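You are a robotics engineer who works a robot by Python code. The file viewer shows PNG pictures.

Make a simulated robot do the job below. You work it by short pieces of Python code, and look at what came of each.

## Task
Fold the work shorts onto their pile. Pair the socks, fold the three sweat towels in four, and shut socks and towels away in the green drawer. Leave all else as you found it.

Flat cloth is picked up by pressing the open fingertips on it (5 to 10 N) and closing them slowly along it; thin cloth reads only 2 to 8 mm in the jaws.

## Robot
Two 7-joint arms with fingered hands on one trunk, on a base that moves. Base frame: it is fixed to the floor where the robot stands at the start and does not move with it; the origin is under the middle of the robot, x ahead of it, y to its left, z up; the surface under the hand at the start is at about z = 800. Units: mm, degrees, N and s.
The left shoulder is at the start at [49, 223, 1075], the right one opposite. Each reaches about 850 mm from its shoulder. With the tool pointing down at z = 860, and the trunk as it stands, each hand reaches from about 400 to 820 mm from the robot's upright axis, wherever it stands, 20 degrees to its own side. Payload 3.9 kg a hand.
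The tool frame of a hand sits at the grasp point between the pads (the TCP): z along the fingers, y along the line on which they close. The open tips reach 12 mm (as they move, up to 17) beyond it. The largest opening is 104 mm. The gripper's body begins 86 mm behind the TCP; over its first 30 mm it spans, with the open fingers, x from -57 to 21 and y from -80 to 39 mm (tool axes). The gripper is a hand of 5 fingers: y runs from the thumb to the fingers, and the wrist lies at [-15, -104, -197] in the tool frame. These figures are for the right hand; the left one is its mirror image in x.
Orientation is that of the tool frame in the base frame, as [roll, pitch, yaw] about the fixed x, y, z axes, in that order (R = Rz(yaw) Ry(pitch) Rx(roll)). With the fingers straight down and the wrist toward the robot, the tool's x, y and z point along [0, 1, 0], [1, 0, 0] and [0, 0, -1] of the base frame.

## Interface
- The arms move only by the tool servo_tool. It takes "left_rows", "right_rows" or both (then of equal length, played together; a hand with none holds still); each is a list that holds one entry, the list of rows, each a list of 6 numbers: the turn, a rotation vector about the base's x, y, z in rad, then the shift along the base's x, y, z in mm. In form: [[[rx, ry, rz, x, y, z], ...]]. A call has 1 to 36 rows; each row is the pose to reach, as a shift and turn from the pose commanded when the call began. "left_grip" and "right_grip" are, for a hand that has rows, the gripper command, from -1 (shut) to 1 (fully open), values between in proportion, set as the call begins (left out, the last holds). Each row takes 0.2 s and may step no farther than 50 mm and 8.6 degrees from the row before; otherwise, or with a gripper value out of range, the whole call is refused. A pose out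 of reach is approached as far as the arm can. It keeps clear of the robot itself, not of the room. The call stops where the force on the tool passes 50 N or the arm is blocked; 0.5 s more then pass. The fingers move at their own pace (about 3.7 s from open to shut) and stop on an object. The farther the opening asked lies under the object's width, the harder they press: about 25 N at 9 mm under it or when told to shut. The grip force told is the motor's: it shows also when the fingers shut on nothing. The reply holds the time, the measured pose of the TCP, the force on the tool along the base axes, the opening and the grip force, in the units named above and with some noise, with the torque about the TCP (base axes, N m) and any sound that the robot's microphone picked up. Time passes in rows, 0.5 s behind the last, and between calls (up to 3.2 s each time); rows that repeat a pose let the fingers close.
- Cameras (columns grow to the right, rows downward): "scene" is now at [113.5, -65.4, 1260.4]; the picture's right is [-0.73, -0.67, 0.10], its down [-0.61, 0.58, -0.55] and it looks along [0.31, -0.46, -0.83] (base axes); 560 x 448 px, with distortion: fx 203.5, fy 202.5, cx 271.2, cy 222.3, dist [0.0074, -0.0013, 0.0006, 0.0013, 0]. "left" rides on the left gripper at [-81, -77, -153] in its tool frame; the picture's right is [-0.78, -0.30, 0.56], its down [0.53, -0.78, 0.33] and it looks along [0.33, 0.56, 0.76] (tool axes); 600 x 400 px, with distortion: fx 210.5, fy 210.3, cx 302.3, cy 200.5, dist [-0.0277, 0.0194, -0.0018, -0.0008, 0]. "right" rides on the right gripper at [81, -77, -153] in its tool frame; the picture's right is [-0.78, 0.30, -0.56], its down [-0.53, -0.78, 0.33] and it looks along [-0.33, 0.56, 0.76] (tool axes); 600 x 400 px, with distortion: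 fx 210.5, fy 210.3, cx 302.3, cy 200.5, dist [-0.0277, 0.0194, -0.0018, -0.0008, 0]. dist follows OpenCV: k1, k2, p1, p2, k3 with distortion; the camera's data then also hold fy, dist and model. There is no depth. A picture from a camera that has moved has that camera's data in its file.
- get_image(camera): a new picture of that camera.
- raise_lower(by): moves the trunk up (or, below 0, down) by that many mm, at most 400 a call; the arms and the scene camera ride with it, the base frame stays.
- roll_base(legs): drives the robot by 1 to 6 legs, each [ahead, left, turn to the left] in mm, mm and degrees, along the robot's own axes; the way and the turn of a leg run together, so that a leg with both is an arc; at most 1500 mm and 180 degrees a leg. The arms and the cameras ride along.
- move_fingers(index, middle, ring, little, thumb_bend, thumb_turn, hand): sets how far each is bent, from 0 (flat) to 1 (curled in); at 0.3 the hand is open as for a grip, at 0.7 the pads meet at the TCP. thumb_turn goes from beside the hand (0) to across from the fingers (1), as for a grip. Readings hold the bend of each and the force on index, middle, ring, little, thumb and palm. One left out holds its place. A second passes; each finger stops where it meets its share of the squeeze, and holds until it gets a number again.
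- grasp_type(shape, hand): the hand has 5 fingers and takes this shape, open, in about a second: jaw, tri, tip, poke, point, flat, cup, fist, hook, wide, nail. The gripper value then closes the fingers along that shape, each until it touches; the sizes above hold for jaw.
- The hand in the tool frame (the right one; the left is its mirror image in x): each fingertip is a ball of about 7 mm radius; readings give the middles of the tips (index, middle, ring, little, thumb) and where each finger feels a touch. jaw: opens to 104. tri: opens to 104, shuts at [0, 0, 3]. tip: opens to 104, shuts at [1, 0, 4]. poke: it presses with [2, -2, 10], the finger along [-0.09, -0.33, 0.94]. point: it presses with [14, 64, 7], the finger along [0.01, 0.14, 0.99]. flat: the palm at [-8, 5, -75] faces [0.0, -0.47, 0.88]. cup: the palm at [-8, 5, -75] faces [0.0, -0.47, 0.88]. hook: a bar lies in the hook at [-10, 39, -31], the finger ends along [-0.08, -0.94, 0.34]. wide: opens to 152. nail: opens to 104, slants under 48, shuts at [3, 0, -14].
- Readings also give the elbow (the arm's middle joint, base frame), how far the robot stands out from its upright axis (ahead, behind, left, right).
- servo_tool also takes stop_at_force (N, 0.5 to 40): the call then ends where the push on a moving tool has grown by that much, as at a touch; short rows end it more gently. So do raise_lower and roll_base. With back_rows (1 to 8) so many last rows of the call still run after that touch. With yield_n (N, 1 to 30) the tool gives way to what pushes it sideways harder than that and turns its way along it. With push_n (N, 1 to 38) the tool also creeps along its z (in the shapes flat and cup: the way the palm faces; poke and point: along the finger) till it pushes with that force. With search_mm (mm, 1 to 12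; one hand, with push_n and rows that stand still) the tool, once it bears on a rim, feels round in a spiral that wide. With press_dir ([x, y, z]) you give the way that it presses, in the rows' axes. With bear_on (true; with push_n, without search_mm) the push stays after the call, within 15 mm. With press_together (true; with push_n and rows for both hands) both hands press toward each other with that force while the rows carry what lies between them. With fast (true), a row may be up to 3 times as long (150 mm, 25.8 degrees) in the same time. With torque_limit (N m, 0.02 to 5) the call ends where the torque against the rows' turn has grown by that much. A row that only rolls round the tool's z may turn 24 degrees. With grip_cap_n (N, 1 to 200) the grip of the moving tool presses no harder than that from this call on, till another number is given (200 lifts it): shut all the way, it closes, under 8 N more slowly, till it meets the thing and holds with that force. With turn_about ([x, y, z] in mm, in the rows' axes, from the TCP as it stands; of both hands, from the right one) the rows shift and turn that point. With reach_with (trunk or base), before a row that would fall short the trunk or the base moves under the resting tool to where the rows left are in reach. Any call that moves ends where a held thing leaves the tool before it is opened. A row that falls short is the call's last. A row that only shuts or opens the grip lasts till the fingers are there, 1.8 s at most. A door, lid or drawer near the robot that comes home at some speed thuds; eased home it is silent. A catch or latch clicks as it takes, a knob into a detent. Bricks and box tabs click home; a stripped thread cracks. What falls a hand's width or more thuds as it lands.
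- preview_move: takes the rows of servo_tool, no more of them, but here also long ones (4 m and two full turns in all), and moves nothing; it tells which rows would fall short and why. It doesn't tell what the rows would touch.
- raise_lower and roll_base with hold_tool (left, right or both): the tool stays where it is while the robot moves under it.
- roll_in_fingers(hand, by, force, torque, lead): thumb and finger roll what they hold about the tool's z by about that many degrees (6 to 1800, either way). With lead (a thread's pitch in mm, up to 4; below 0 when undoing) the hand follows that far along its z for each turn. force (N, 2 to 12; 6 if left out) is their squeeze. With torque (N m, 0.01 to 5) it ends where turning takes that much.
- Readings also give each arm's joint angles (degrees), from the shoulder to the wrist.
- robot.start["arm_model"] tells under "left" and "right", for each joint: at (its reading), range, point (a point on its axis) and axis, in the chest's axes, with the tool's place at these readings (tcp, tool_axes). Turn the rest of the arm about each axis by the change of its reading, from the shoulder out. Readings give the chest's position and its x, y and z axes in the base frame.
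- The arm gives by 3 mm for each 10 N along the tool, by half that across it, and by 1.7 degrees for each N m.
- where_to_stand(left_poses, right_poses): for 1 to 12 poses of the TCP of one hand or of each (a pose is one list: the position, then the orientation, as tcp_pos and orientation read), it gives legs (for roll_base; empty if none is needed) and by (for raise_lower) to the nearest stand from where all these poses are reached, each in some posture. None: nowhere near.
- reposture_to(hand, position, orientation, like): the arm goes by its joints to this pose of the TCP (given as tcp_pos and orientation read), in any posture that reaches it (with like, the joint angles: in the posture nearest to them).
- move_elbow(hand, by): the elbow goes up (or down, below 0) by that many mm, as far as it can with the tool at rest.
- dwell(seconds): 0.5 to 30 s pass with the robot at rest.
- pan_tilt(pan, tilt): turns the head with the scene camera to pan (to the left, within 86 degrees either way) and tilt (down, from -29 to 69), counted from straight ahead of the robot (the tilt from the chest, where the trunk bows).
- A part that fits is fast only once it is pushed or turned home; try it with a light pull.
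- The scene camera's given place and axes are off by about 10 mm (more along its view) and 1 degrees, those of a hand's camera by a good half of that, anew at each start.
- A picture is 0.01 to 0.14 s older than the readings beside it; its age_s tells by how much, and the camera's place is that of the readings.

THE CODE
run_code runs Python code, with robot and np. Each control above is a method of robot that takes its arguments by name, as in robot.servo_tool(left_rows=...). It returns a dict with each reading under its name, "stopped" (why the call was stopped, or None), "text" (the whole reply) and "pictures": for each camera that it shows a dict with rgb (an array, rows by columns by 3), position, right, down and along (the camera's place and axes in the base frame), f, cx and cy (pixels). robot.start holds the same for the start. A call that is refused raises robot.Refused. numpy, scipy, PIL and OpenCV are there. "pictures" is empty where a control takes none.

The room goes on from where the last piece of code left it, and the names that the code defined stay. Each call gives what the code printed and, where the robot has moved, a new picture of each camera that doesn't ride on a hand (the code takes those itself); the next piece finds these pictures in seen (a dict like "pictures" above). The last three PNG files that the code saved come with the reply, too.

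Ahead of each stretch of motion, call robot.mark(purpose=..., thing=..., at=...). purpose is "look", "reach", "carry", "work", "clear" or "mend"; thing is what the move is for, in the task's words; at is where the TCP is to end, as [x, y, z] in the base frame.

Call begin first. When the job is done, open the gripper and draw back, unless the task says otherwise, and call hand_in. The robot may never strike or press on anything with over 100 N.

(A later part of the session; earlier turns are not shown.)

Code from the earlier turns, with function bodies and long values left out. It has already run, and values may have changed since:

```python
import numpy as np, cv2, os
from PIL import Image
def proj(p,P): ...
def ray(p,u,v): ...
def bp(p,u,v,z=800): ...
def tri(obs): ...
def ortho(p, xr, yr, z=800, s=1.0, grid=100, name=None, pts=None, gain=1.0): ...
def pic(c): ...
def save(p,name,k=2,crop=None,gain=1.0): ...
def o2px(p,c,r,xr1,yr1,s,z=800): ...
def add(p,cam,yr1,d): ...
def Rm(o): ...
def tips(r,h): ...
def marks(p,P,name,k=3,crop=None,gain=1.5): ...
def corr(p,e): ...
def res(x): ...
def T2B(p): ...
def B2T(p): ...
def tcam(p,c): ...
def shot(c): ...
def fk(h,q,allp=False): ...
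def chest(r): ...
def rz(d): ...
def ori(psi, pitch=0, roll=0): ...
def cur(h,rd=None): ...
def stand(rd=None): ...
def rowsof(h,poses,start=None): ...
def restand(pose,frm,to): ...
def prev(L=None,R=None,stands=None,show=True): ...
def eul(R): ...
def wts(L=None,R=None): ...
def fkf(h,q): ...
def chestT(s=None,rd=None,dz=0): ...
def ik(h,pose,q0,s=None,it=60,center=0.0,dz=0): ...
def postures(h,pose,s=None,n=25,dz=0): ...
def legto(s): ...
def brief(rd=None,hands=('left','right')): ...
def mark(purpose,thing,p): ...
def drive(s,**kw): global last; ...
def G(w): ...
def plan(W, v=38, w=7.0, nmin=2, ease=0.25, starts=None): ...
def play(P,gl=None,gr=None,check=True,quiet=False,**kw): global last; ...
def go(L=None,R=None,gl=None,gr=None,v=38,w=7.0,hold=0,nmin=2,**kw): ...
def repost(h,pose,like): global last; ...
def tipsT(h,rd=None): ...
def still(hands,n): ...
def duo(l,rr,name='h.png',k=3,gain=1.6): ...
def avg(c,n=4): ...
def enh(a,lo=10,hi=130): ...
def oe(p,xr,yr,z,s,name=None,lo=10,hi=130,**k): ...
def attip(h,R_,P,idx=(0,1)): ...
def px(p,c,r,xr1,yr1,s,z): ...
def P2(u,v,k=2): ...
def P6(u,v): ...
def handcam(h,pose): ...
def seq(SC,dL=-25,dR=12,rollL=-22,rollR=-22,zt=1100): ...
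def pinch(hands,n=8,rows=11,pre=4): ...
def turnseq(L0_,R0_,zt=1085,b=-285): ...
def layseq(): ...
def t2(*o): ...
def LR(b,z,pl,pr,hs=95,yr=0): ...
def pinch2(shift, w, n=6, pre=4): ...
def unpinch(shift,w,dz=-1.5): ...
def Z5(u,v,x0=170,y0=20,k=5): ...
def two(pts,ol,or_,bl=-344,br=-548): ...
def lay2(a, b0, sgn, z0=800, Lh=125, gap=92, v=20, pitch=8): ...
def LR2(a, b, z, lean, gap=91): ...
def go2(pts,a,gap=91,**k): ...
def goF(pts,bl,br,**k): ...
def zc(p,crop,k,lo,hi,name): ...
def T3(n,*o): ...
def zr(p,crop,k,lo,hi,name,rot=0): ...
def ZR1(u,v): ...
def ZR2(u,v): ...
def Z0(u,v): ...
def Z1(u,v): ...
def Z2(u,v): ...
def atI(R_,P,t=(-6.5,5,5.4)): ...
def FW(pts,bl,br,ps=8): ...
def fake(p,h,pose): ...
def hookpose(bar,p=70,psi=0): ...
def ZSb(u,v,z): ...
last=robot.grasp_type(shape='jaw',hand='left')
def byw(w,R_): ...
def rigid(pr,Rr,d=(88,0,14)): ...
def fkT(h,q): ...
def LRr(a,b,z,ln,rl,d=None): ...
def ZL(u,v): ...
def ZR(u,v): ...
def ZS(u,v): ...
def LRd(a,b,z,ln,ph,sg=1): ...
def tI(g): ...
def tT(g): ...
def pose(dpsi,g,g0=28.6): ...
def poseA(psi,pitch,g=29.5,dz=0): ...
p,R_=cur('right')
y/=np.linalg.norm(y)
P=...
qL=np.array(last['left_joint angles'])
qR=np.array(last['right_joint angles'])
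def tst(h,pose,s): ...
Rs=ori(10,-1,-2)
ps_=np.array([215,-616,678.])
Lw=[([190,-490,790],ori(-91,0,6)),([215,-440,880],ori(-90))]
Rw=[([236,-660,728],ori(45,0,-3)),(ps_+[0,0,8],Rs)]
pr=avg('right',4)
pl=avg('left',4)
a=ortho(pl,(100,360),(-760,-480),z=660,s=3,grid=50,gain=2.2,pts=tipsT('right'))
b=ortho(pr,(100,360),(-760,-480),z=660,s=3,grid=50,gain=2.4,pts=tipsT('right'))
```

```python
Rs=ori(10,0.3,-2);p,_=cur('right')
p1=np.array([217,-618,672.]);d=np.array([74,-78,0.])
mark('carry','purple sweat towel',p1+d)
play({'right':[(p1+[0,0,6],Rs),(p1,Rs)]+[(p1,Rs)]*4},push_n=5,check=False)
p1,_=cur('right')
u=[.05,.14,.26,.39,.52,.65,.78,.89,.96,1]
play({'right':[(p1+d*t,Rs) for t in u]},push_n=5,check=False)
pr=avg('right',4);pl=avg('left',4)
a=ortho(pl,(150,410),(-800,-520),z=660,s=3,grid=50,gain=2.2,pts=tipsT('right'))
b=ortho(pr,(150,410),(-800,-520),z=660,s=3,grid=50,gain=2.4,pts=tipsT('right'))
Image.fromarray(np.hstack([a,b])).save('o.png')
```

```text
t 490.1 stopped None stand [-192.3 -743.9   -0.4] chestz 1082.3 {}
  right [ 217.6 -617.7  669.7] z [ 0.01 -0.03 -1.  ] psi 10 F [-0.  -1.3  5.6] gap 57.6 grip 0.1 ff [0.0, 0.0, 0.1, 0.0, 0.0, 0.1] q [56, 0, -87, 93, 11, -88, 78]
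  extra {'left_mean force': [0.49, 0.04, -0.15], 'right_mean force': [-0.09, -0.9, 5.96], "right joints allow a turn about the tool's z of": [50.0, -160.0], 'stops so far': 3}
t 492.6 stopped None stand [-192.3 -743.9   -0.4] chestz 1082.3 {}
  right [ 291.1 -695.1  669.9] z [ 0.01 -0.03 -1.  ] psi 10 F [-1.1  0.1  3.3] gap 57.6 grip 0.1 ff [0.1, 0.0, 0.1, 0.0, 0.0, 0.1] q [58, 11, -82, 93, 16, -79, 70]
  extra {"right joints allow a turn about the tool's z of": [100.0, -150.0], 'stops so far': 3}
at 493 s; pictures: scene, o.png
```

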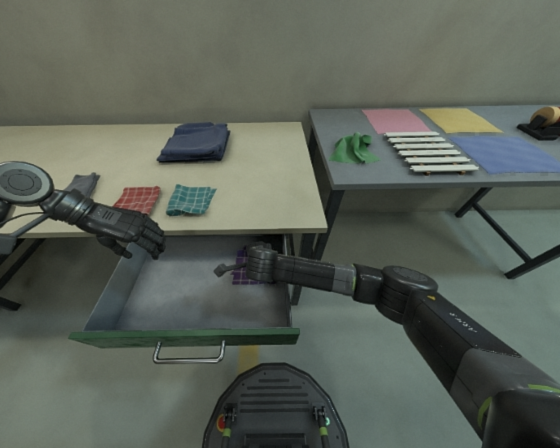

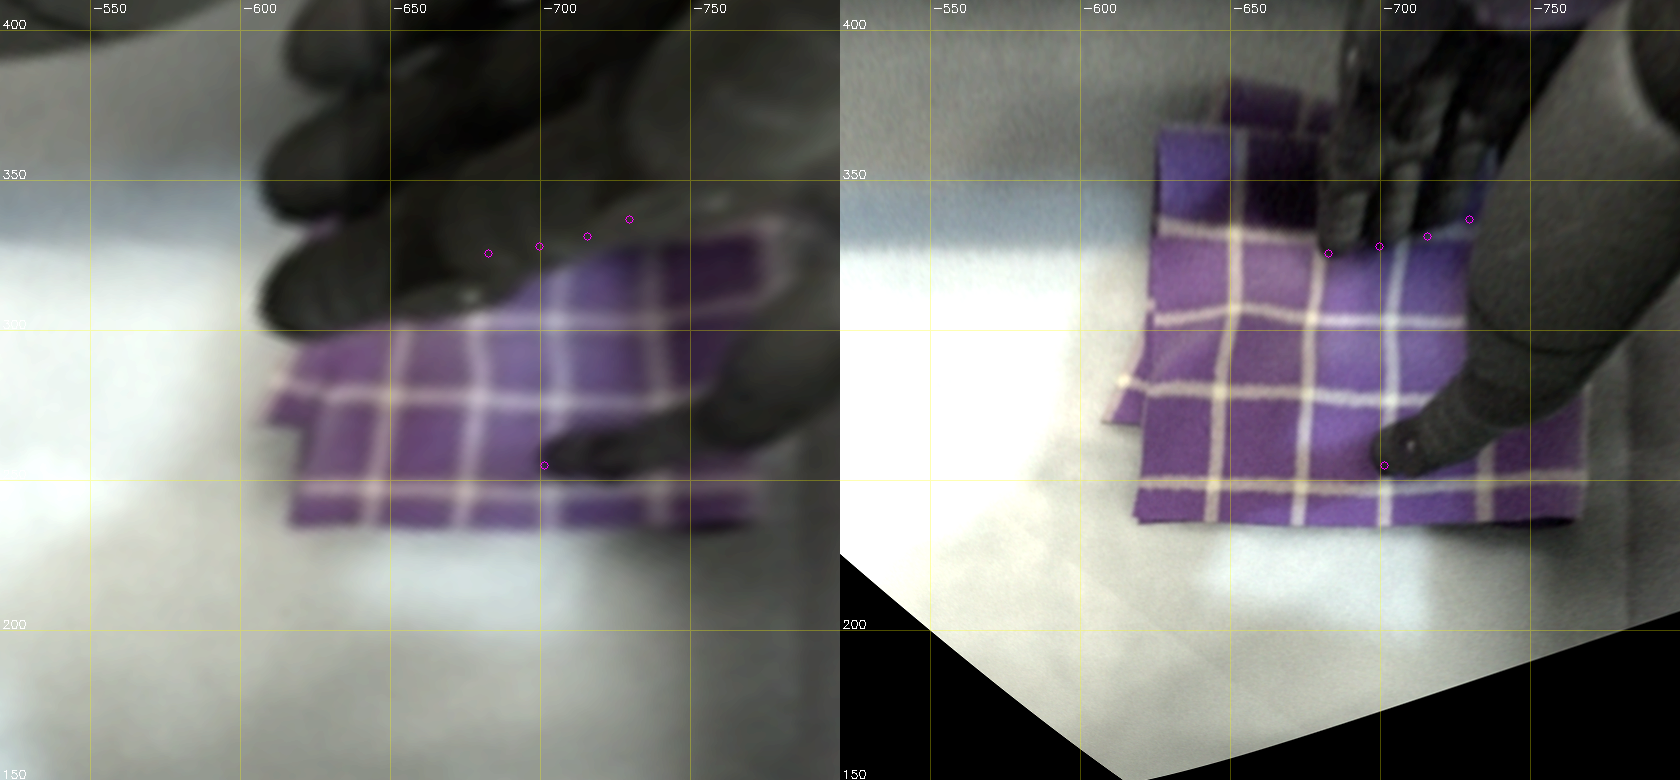

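```python
p,R_=cur('right')
mark('clear','purple sweat towel',[300,-800,890])
go(R=[(p+[-3,0,22],R_),([255,-695,750],ori(25)),([245,-715,830],ori(55)),([300,-800,895],ori(90))],gr=G(50),v=38,w=8)
mark('reach','teal sweat towel',[382,-501,895])
drive([-112,-445,0])
ps=avg('scene',6);pl=avg('left',6);pr=avg('right',6)
save(pl,'l.png',2,gain=1.3);save(pr,'r.png',2,gain=1.3)
a=ortho(ps,(360,620),(-600,-160),z=808,s=2.5,grid=50,gain=1.3)
b=ortho(pr,(360,620),(-600,-160),z=808,s=2.5,grid=50,gain=1.3)
Image.fromarray(np.vstack([a,b])).save('o.png')
```

```text
t 493.5 stopped stopped in row 3 (right hand): the held thing left the tool; the commanded pose is now the measured one stand [-192.3 -743.9   -0.4] chestz 1082.3 {}
  right [ 272.4 -696.9  718.9] z [ 0.01 -0.02 -1.  ] psi 17 F [-0.4 -0.5  0.1] gap 47.0 grip 0.0 ff [0.0, 0.0, 0.0, 0.0, 0.0, 0.1] q [61, 15, -79, 102, 22, -82, 65]
  extra {"right joints allow a turn about the tool's z of": [50.0, -210.0], 'stops so far': 3, 'stopped in row 3 (right hand)': 'the held thing left the tool; the commanded pose is now the measured one'}
t 498.5 stopped stopped in leg 1: the robot was blocked (the scanner: something stands in an arm's way); the commanded pose is now the measured one stand [-174.6 -673.6   -0.4] chestz 1082.3 {}
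  left [ 234.2 -369.5  879.3] z [-0. -0. -1.] psi -90 F [0.4 0.1 0. ] gap 49.9 grip 0.1 ff [0.0, 0.0, 0.1, 0.0, 0.0, 0.0] q [75, 76, -64, 105, 119, -78, -63]
  right [ 291.7 -625.7  718.5] z [ 0.01 -0.02 -1.  ] psi 17 F [-2.7 -0.2 -0.7] gap 49.2 grip 0.0 ff [0.0, 0.0, 2.5, 0.0, 0.1, 0.0] q [61, 15, -79, 103, 22, -82, 65]
  extra {'right_touch': [None, None, [-31.9, 51.1, -53.4], None, None], 'stops so far': 4, 'stopped in leg 1': "the robot was blocked (the scanner: something stands in an arm's way); the commanded pose is now the measured one"}
at 499 s; pictures: scene, l.png, r.png, o.png
```

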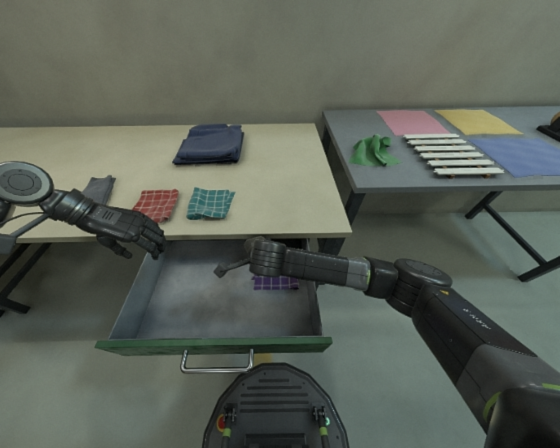

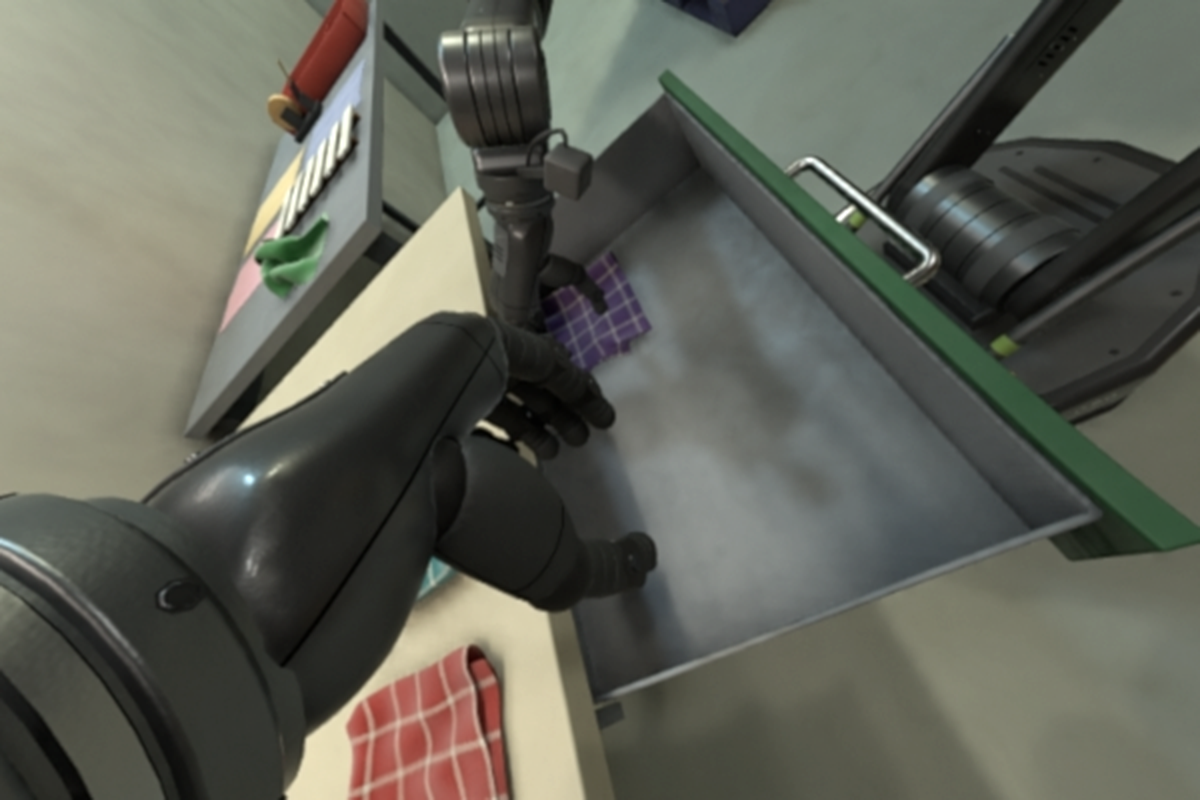

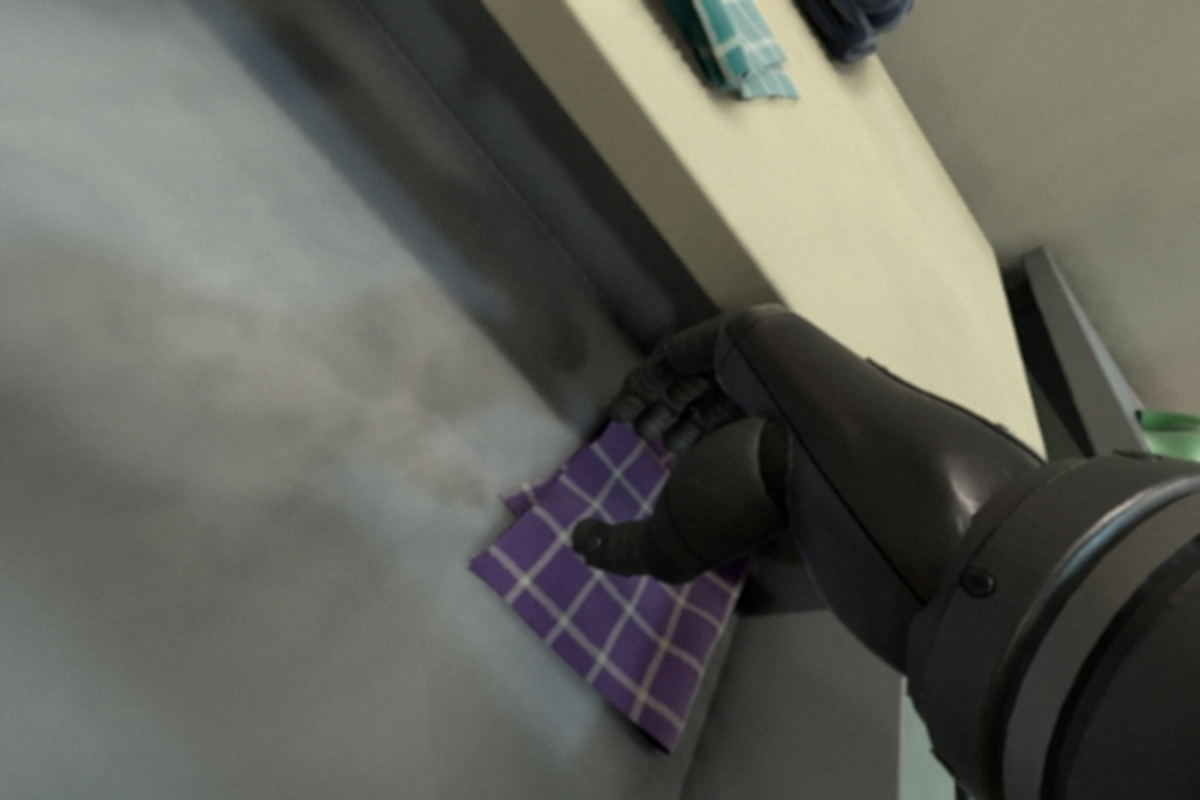

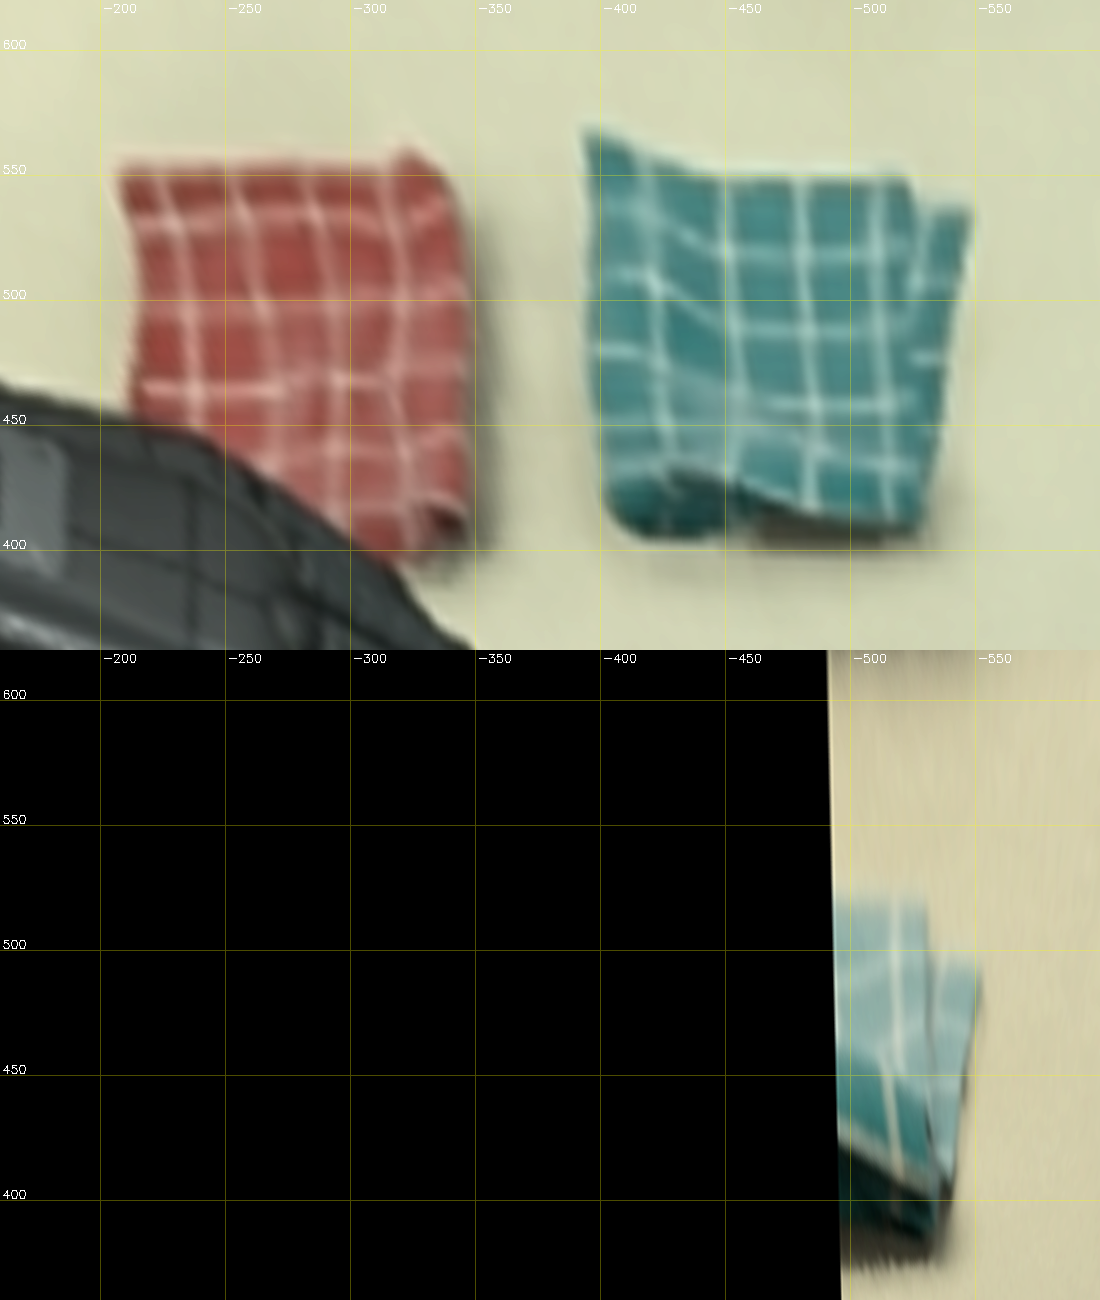

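```python
def ok():
    if last['stopped']: raise RuntimeError('stopped: '+str(last['stopped']))
p,R_=cur('right')
mark('mend','purple sweat towel',[318,-730,895])
go(R=[(p+[-22,0,3],R_),([248,-632,775],ori(35)),([252,-655,845],ori(60)),([318,-730,895],ori(90))],v=38,w=8);ok()
mark('reach','teal sweat towel',[380,-501,895])
drive([-112,-445,0])
ps=avg('scene',6);pl=avg('left',6);pr=avg('right',6)
save(pl,'l.png',2,gain=1.3);save(pr,'r.png',2,gain=1.3)
a=ortho(ps,(360,620),(-600,-160),z=808,s=2.5,grid=50,gain=1.3)
b=ortho(pr,(360,620),(-600,-160),z=808,s=2.5,grid=50,gain=1.3)
Image.fromarray(np.vstack([a,b])).save('o.png')
```

```text
t 502.0 stopped None stand [-174.6 -673.6   -0.4] chestz 1082.2 {}
  right [ 318.  -730.   894.6] z [-0.01  0.   -1.  ] psi 90 F [-0.5 -0.2  0.7] gap 49.4 grip 0.0 ff [0.0, 0.1, 0.0, 0.1, 0.0, 0.0] q [81, 32, -63, 93, 97, -77, -34]
  extra {"right joints allow a turn about the tool's z of": [220.0, -140.0], 'stops so far': 4}
t 504.2 stopped None stand [-110.2 -447.    -0.2] chestz 1082.2 {}
  left [ 292.4 -135.2  878.7] z [ 0. -0. -1.] psi -90 F [0.3 0.2 0.3] gap 49.9 grip 0.2 ff [0.1, 0.0, 0.1, 0.0, 0.1, 0.1] q [75, 76, -64, 105, 119, -78, -64]
  right [ 380.8 -495.   894.4] z [-0.01 -0.   -1.  ] psi 91 F [-0.6  0.1  0.2] gap 49.4 grip 0.1 ff [0.1, 0.0, 0.1, 0.0, 0.1, 0.1] q [81, 32, -63, 93, 97, -77, -34]
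  extra {'stops so far': 4}
at 504 s; pictures: scene, l.png, r.png, o.png
```

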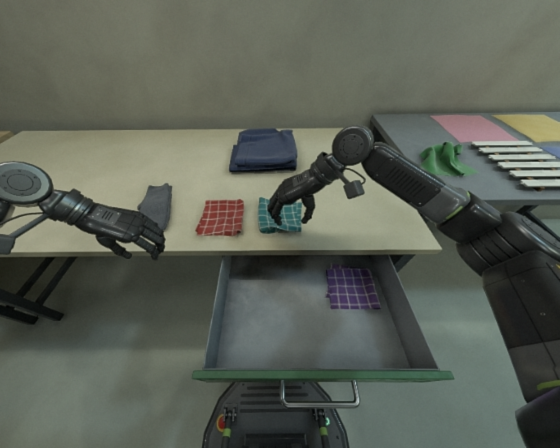

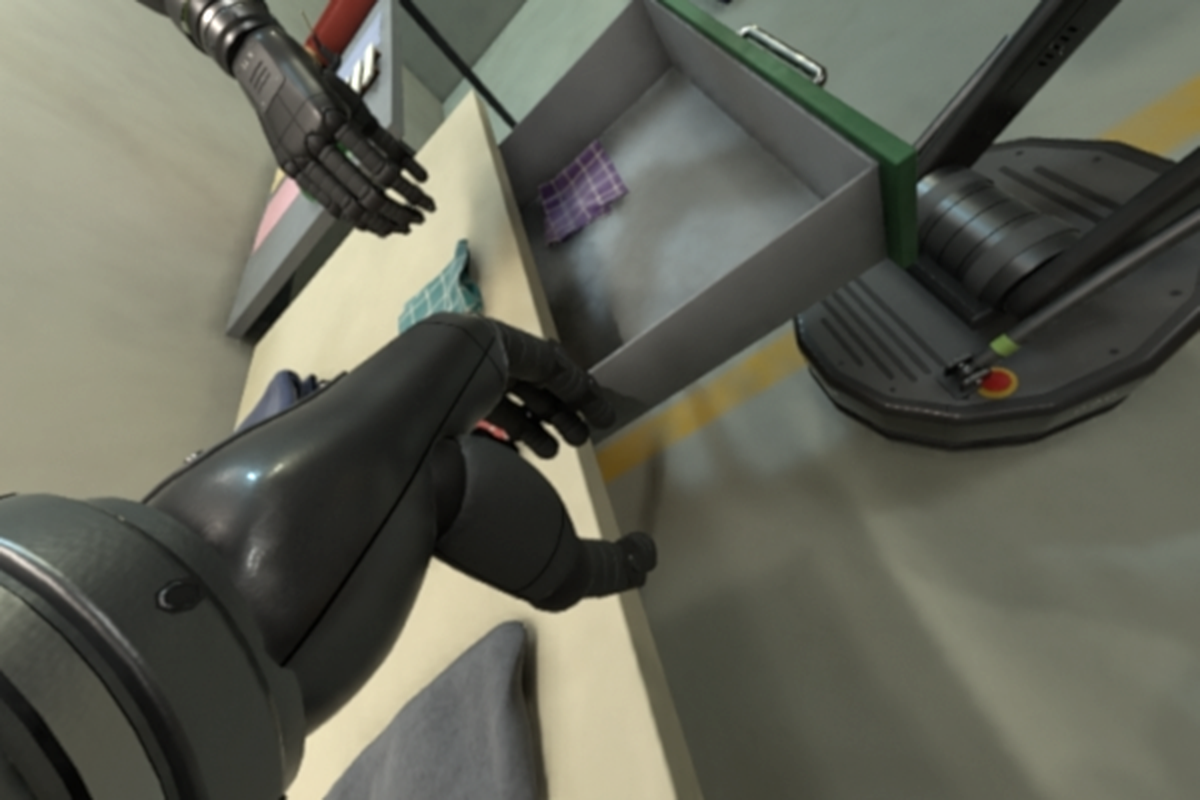

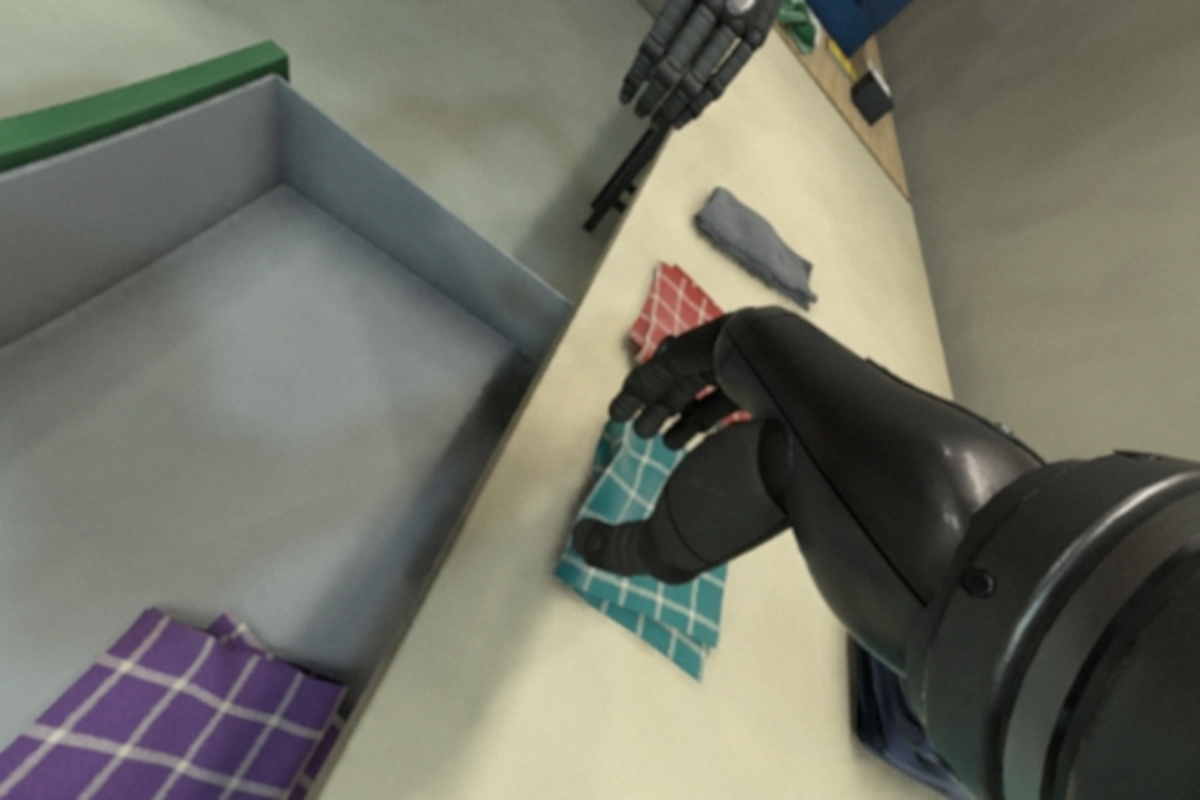

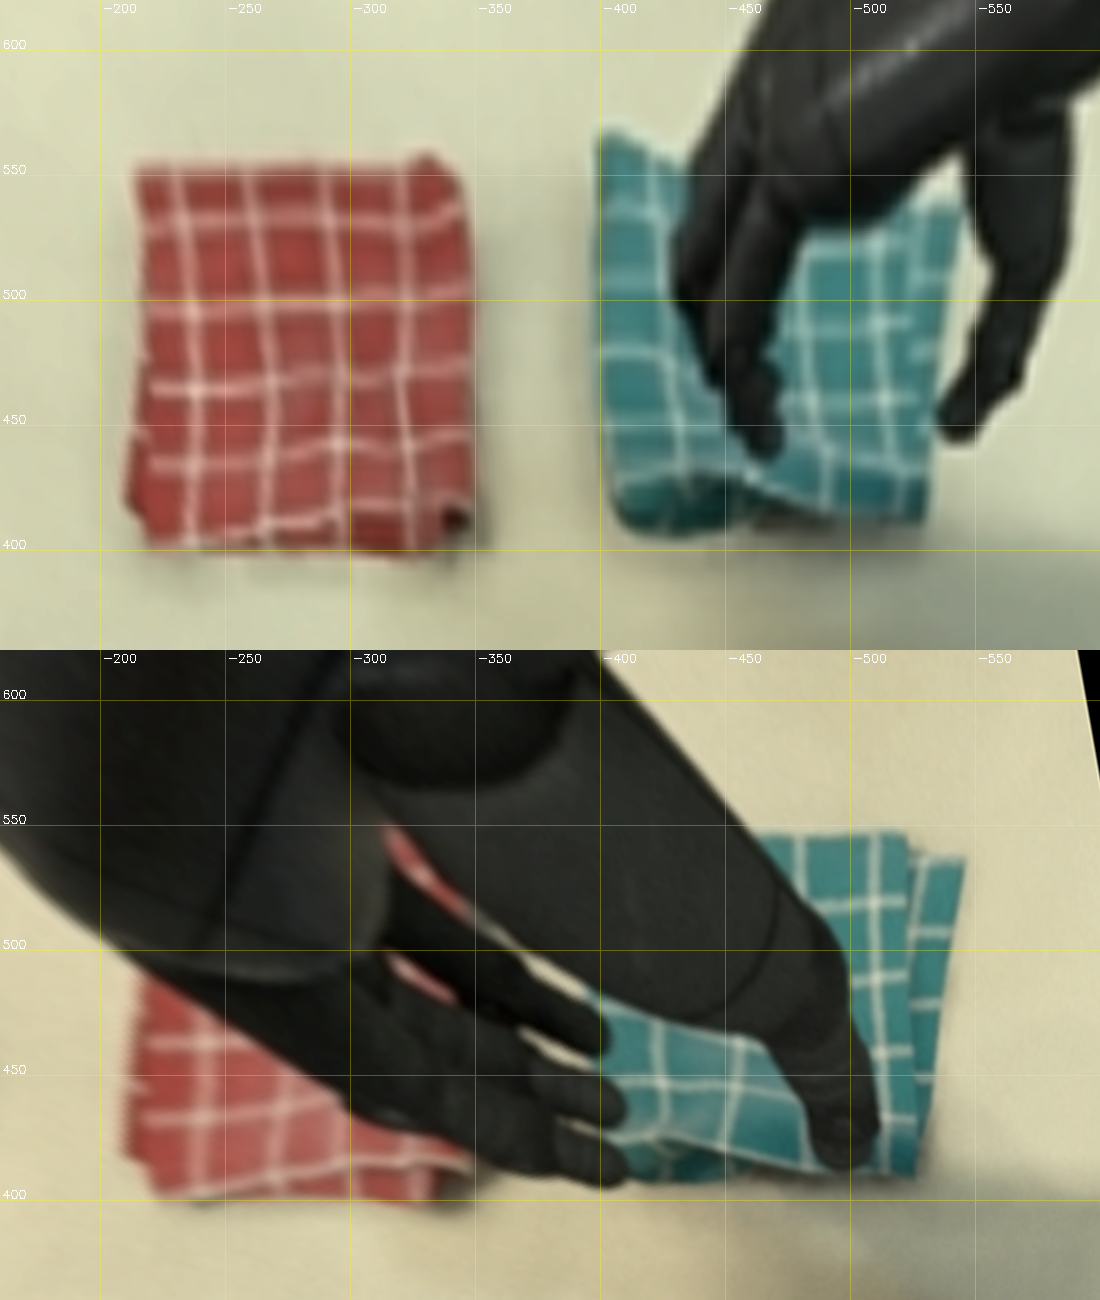

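```python
a=ortho(ps,(0,440),(-840,-240),z=657,s=1.5,grid=50,gain=1.6)
b=ortho(ps,(0,440),(-840,-240),z=766,s=1.5,grid=50,gain=1.6)
c=ortho(pl,(0,440),(-840,-240),z=657,s=1.5,grid=50,gain=1.6)
d=ortho(pl,(0,440),(-840,-240),z=766,s=1.5,grid=50,gain=1.6)
Image.fromarray(np.vstack([np.hstack([a,b]),np.hstack([c,d])])).save('o.png')
seq=[LR2(430,-417,850,0,90),LR2(430,-417,810,0,90),LR2(420,-450,940,0,90),LR2(260,-600,945,-10,90),LR2(113,-730,880,-18,90),LR2(113,-735,790,-20,90),LR2(113,-700,755,-22,90),LR2(113,-620,686,-22,90)]
prev(L=[s[0] for s in seq],R=[s[1] for s in seq])
```

```text
every row is in reach
left fingertips at the last pose, as now bent (base frame): [[-25.0, -660.0, 695.0], [-9.0, -663.0, 695.0], [7.0, -666.0, 699.0], [22.0, -666.0, 711.0], [-7.0, -602.0, 672.0]]
right fingertips at the last pose, as now bent (base frame): [[74.0, -620.0, 671.0], [91.0, -623.0, 671.0], [108.0, -624.0, 674.0], [124.0, -622.0, 685.0], [68.0, -680.0, 696.0]]
at 504 s; pictures: scene, o.png
```

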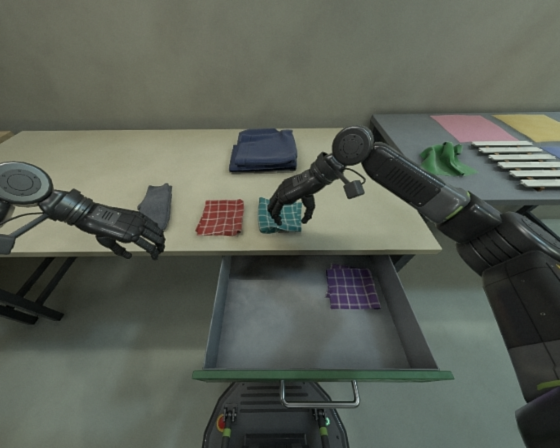

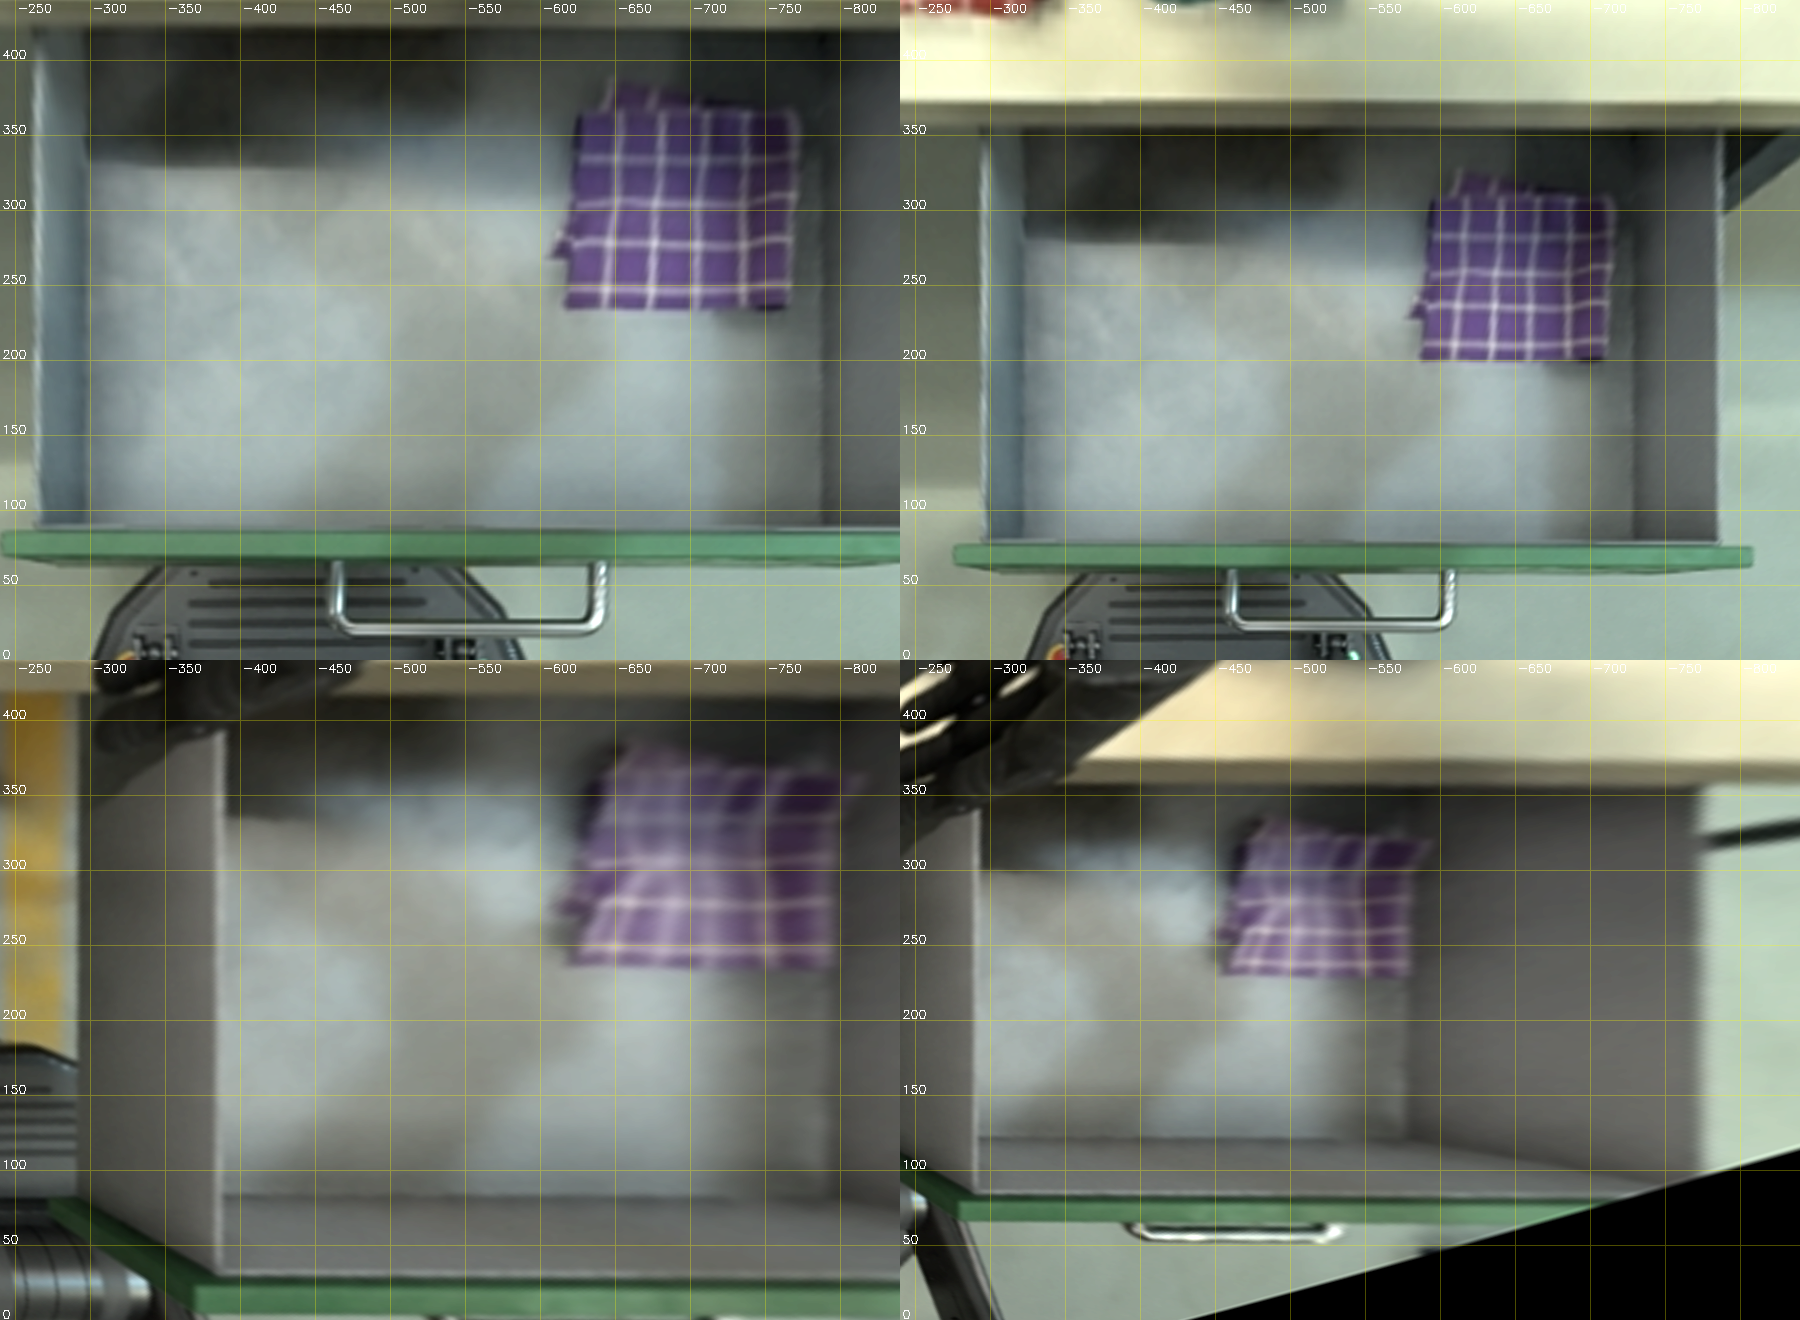

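```python
l,r=LR2(431,-417,848,0,90)
mark('reach','teal sweat towel',l[0])
go(L=[([385,-300,878],ori(-90)),l],R=[([495,-445,885],ori(90)),r],gl=G(42),gr=G(42),v=40);ok()
ps=avg('scene',6);pl=avg('left',6);pr=avg('right',6)
save(pl,'l.png',2,gain=1.3);save(pr,'r.png',2,gain=1.3)
T=np.vstack([tipsT('left'),tipsT('right')])
a=ortho(pl,(380,600),(-570,-350),z=803,s=4,grid=50,gain=1.4,pts=T)
b=ortho(pr,(380,600),(-570,-350),z=803,s=4,grid=50,gain=1.4,pts=T)
Image.fromarray(np.hstack([a,b])).save('o.png')
```

```text
t 506.5 stopped None stand [-110.2 -446.9   -0.2] chestz 1082.9 {}
  left [ 431.2 -418.1  848. ] z [-0. -0. -1.] psi -90 F [-0.2  0.4 -0.2] gap 40.8 grip 0.1 ff [0.0, 0.0, 0.0, 0.1, 0.0, 0.0] q [83, 25, -72, 78, 99, -70, -43]
  right [ 521.1 -418.4  847.7] z [-0.  0. -1.] psi 90 F [-0.3 -0.8  0.8] gap 43.0 grip 0.0 ff [0.0, 0.0, 0.1, 0.0, 0.0, 0.1] q [87, 1, -64, 34, 95, -78, -63]
  extra {"left joints allow a turn about the tool's z of": [70.0, -160.0], "right joints allow a turn about the tool's z of": [90.0, 0.0], 'stops so far': 4}
at 507 s; pictures: scene, l.png, r.png, o.png
```

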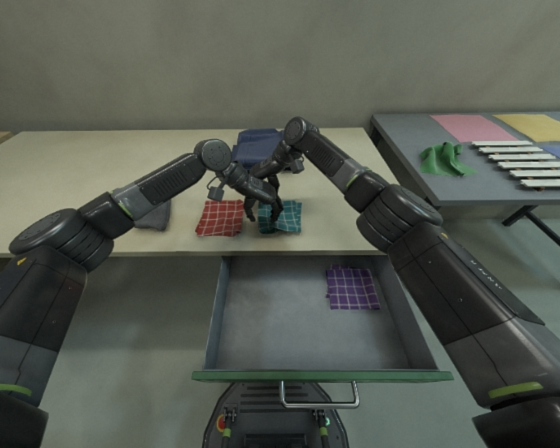

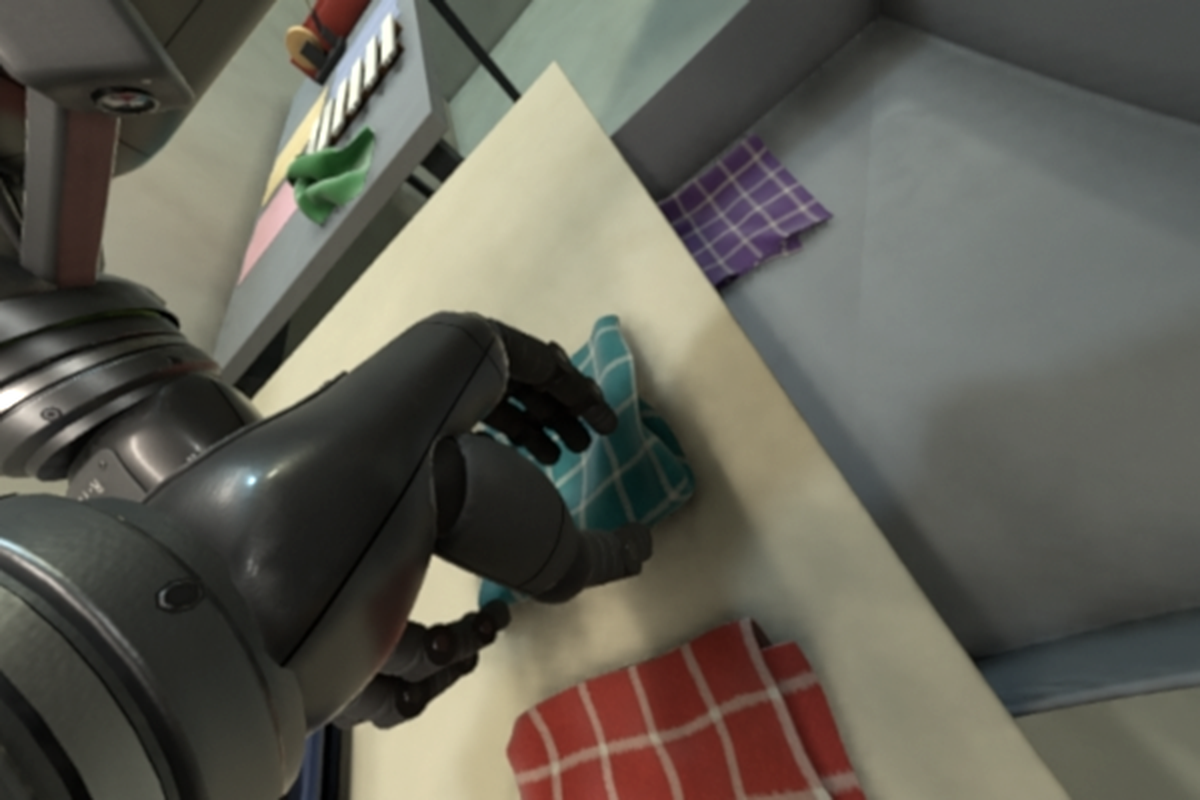

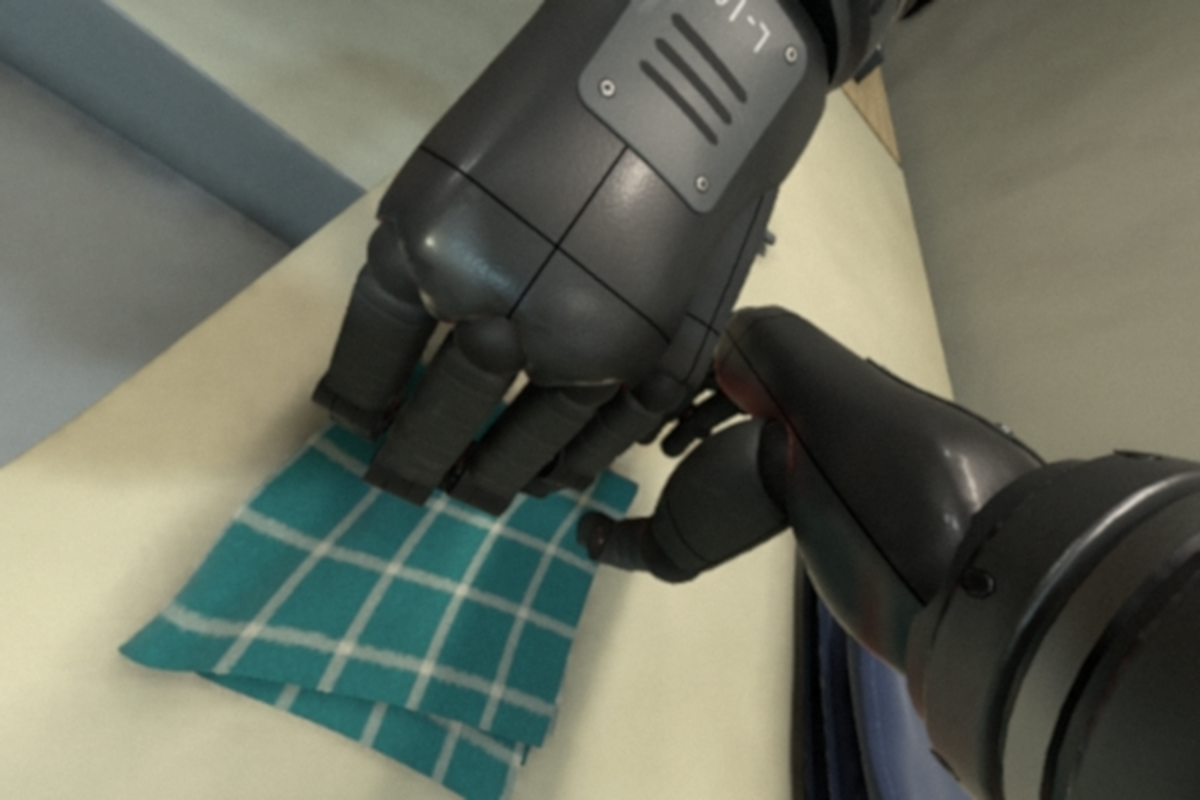

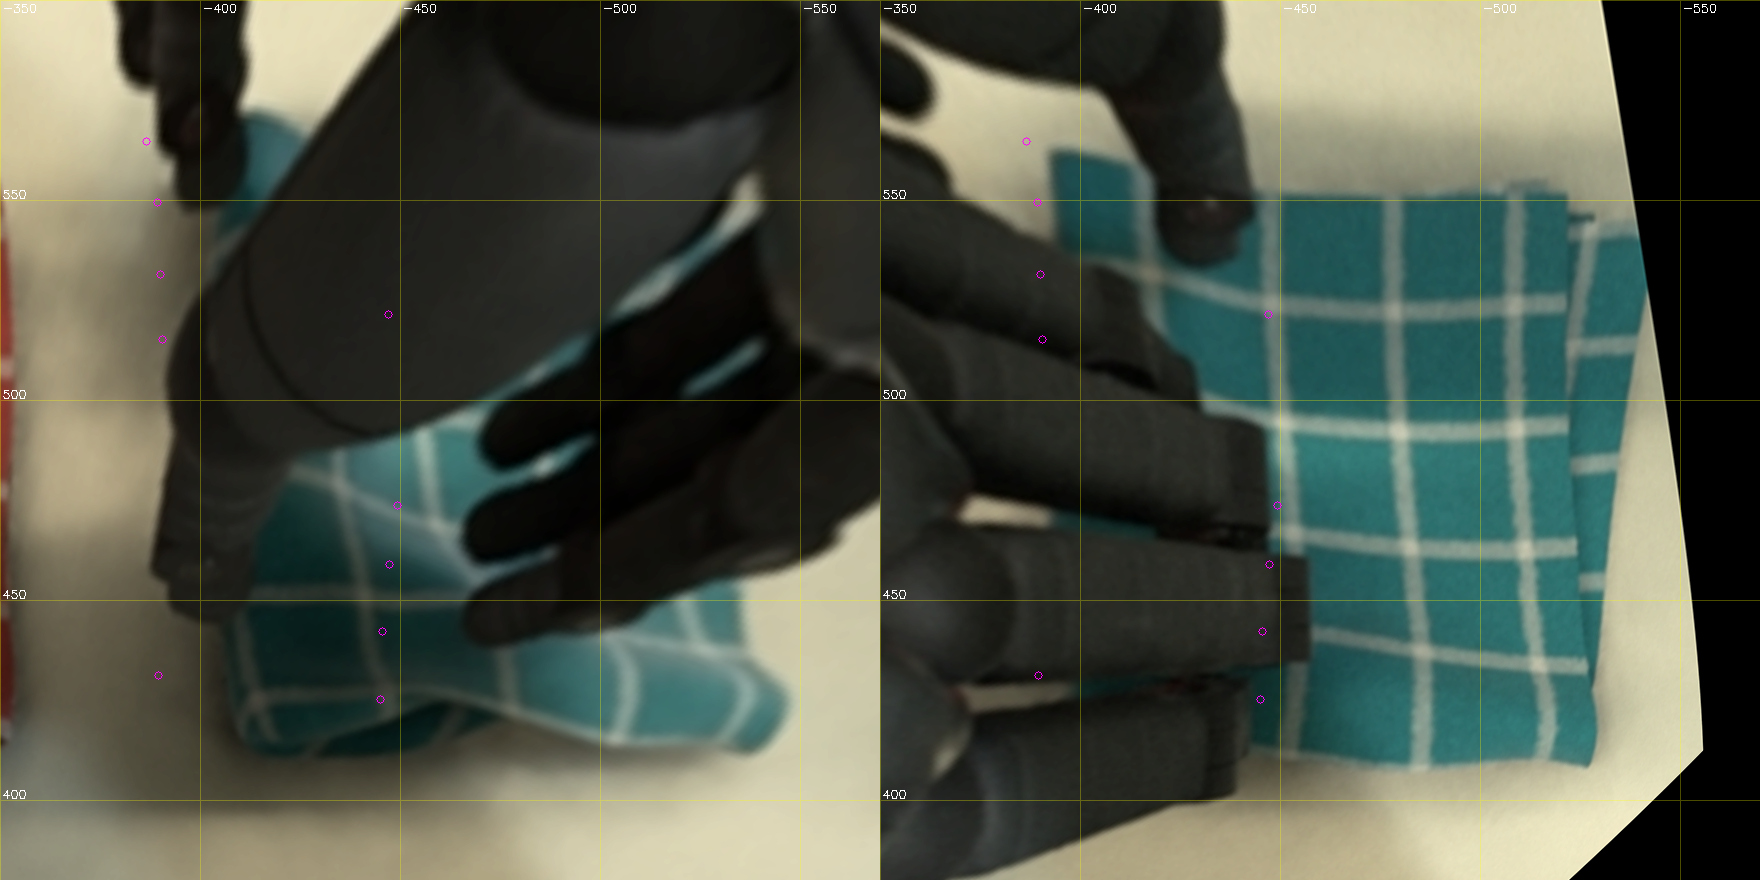

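```python
l,r=LR2(433,-417,818,0,90)
go(L=[l],R=[r],v=14);ok()
pinch2({'left':0,'right':0},42,n=7,pre=5)
ps=avg('scene',4);pl=avg('left',4);pr=avg('right',4)
save(pl,'l.png',2,gain=1.3);save(pr,'r.png',2,gain=1.3);save(ps,'s.png',6,crop=(200,150,350,260),gain=1.3)
```

```text
t 508.3 stopped None stand [-110.2 -446.9   -0.2] chestz 1082.8 {}
  left [ 432.5 -416.9  818.1] z [-0. -0. -1.] psi -90 F [0.5 0.1 0.6] gap 40.8 grip 0.1 ff [0.0, 0.0, 0.0, 0.1, 0.0, 0.1] q [80, 25, -73, 76, 98, -68, -46]
  right [ 522.6 -416.5  818.7] z [ 0.01  0.   -1.  ] psi 90 F [-0.1 -0.5  0.3] gap 43.0 grip 0.0 ff [0.0, 0.0, 0.0, 0.0, 0.0, 0.0] q [85, 0, -63, 32, 94, -75, -66]
  extra {"left joints allow a turn about the tool's z of": [70.0, -160.0], "right joints allow a turn about the tool's z of": [90.0, 0.0], 'stops so far': 4}
t 514.3 stopped None stand [-110.2 -446.9   -0.2] chestz 1082.9 {}
  left [ 433. -418.  815.] z [ 0. -0. -1.] psi -90 F [ 0.8 -0.   6.8] gap 0.0 grip 24.9 ff [0.0, 0.0, 0.0, 0.1, 0.1, 0.0] q [80, 25, -73, 76, 98, -68, -46]
  right [ 522.  -415.6  814.6] z [ 0.01  0.   -1.  ] psi 90 F [-1.3  0.3  6. ] gap 0.0 grip 24.6 ff [0.1, 0.0, 0.0, 0.0, 0.0, 0.0] q [84, 0, -63, 31, 94, -75, -66]
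  extra {'left_mean force': [1.14, 0.18, 7.23], 'right_mean force': [-1.22, 0.22, 6.83], "left joints allow a turn about the tool's z of": [70.0, -160.0], "right joints allow a turn about the tool's z of": [90.0, 0.0], 'stops so far': 4}
at 514 s; pictures: scene, l.png, r.png, s.png
```

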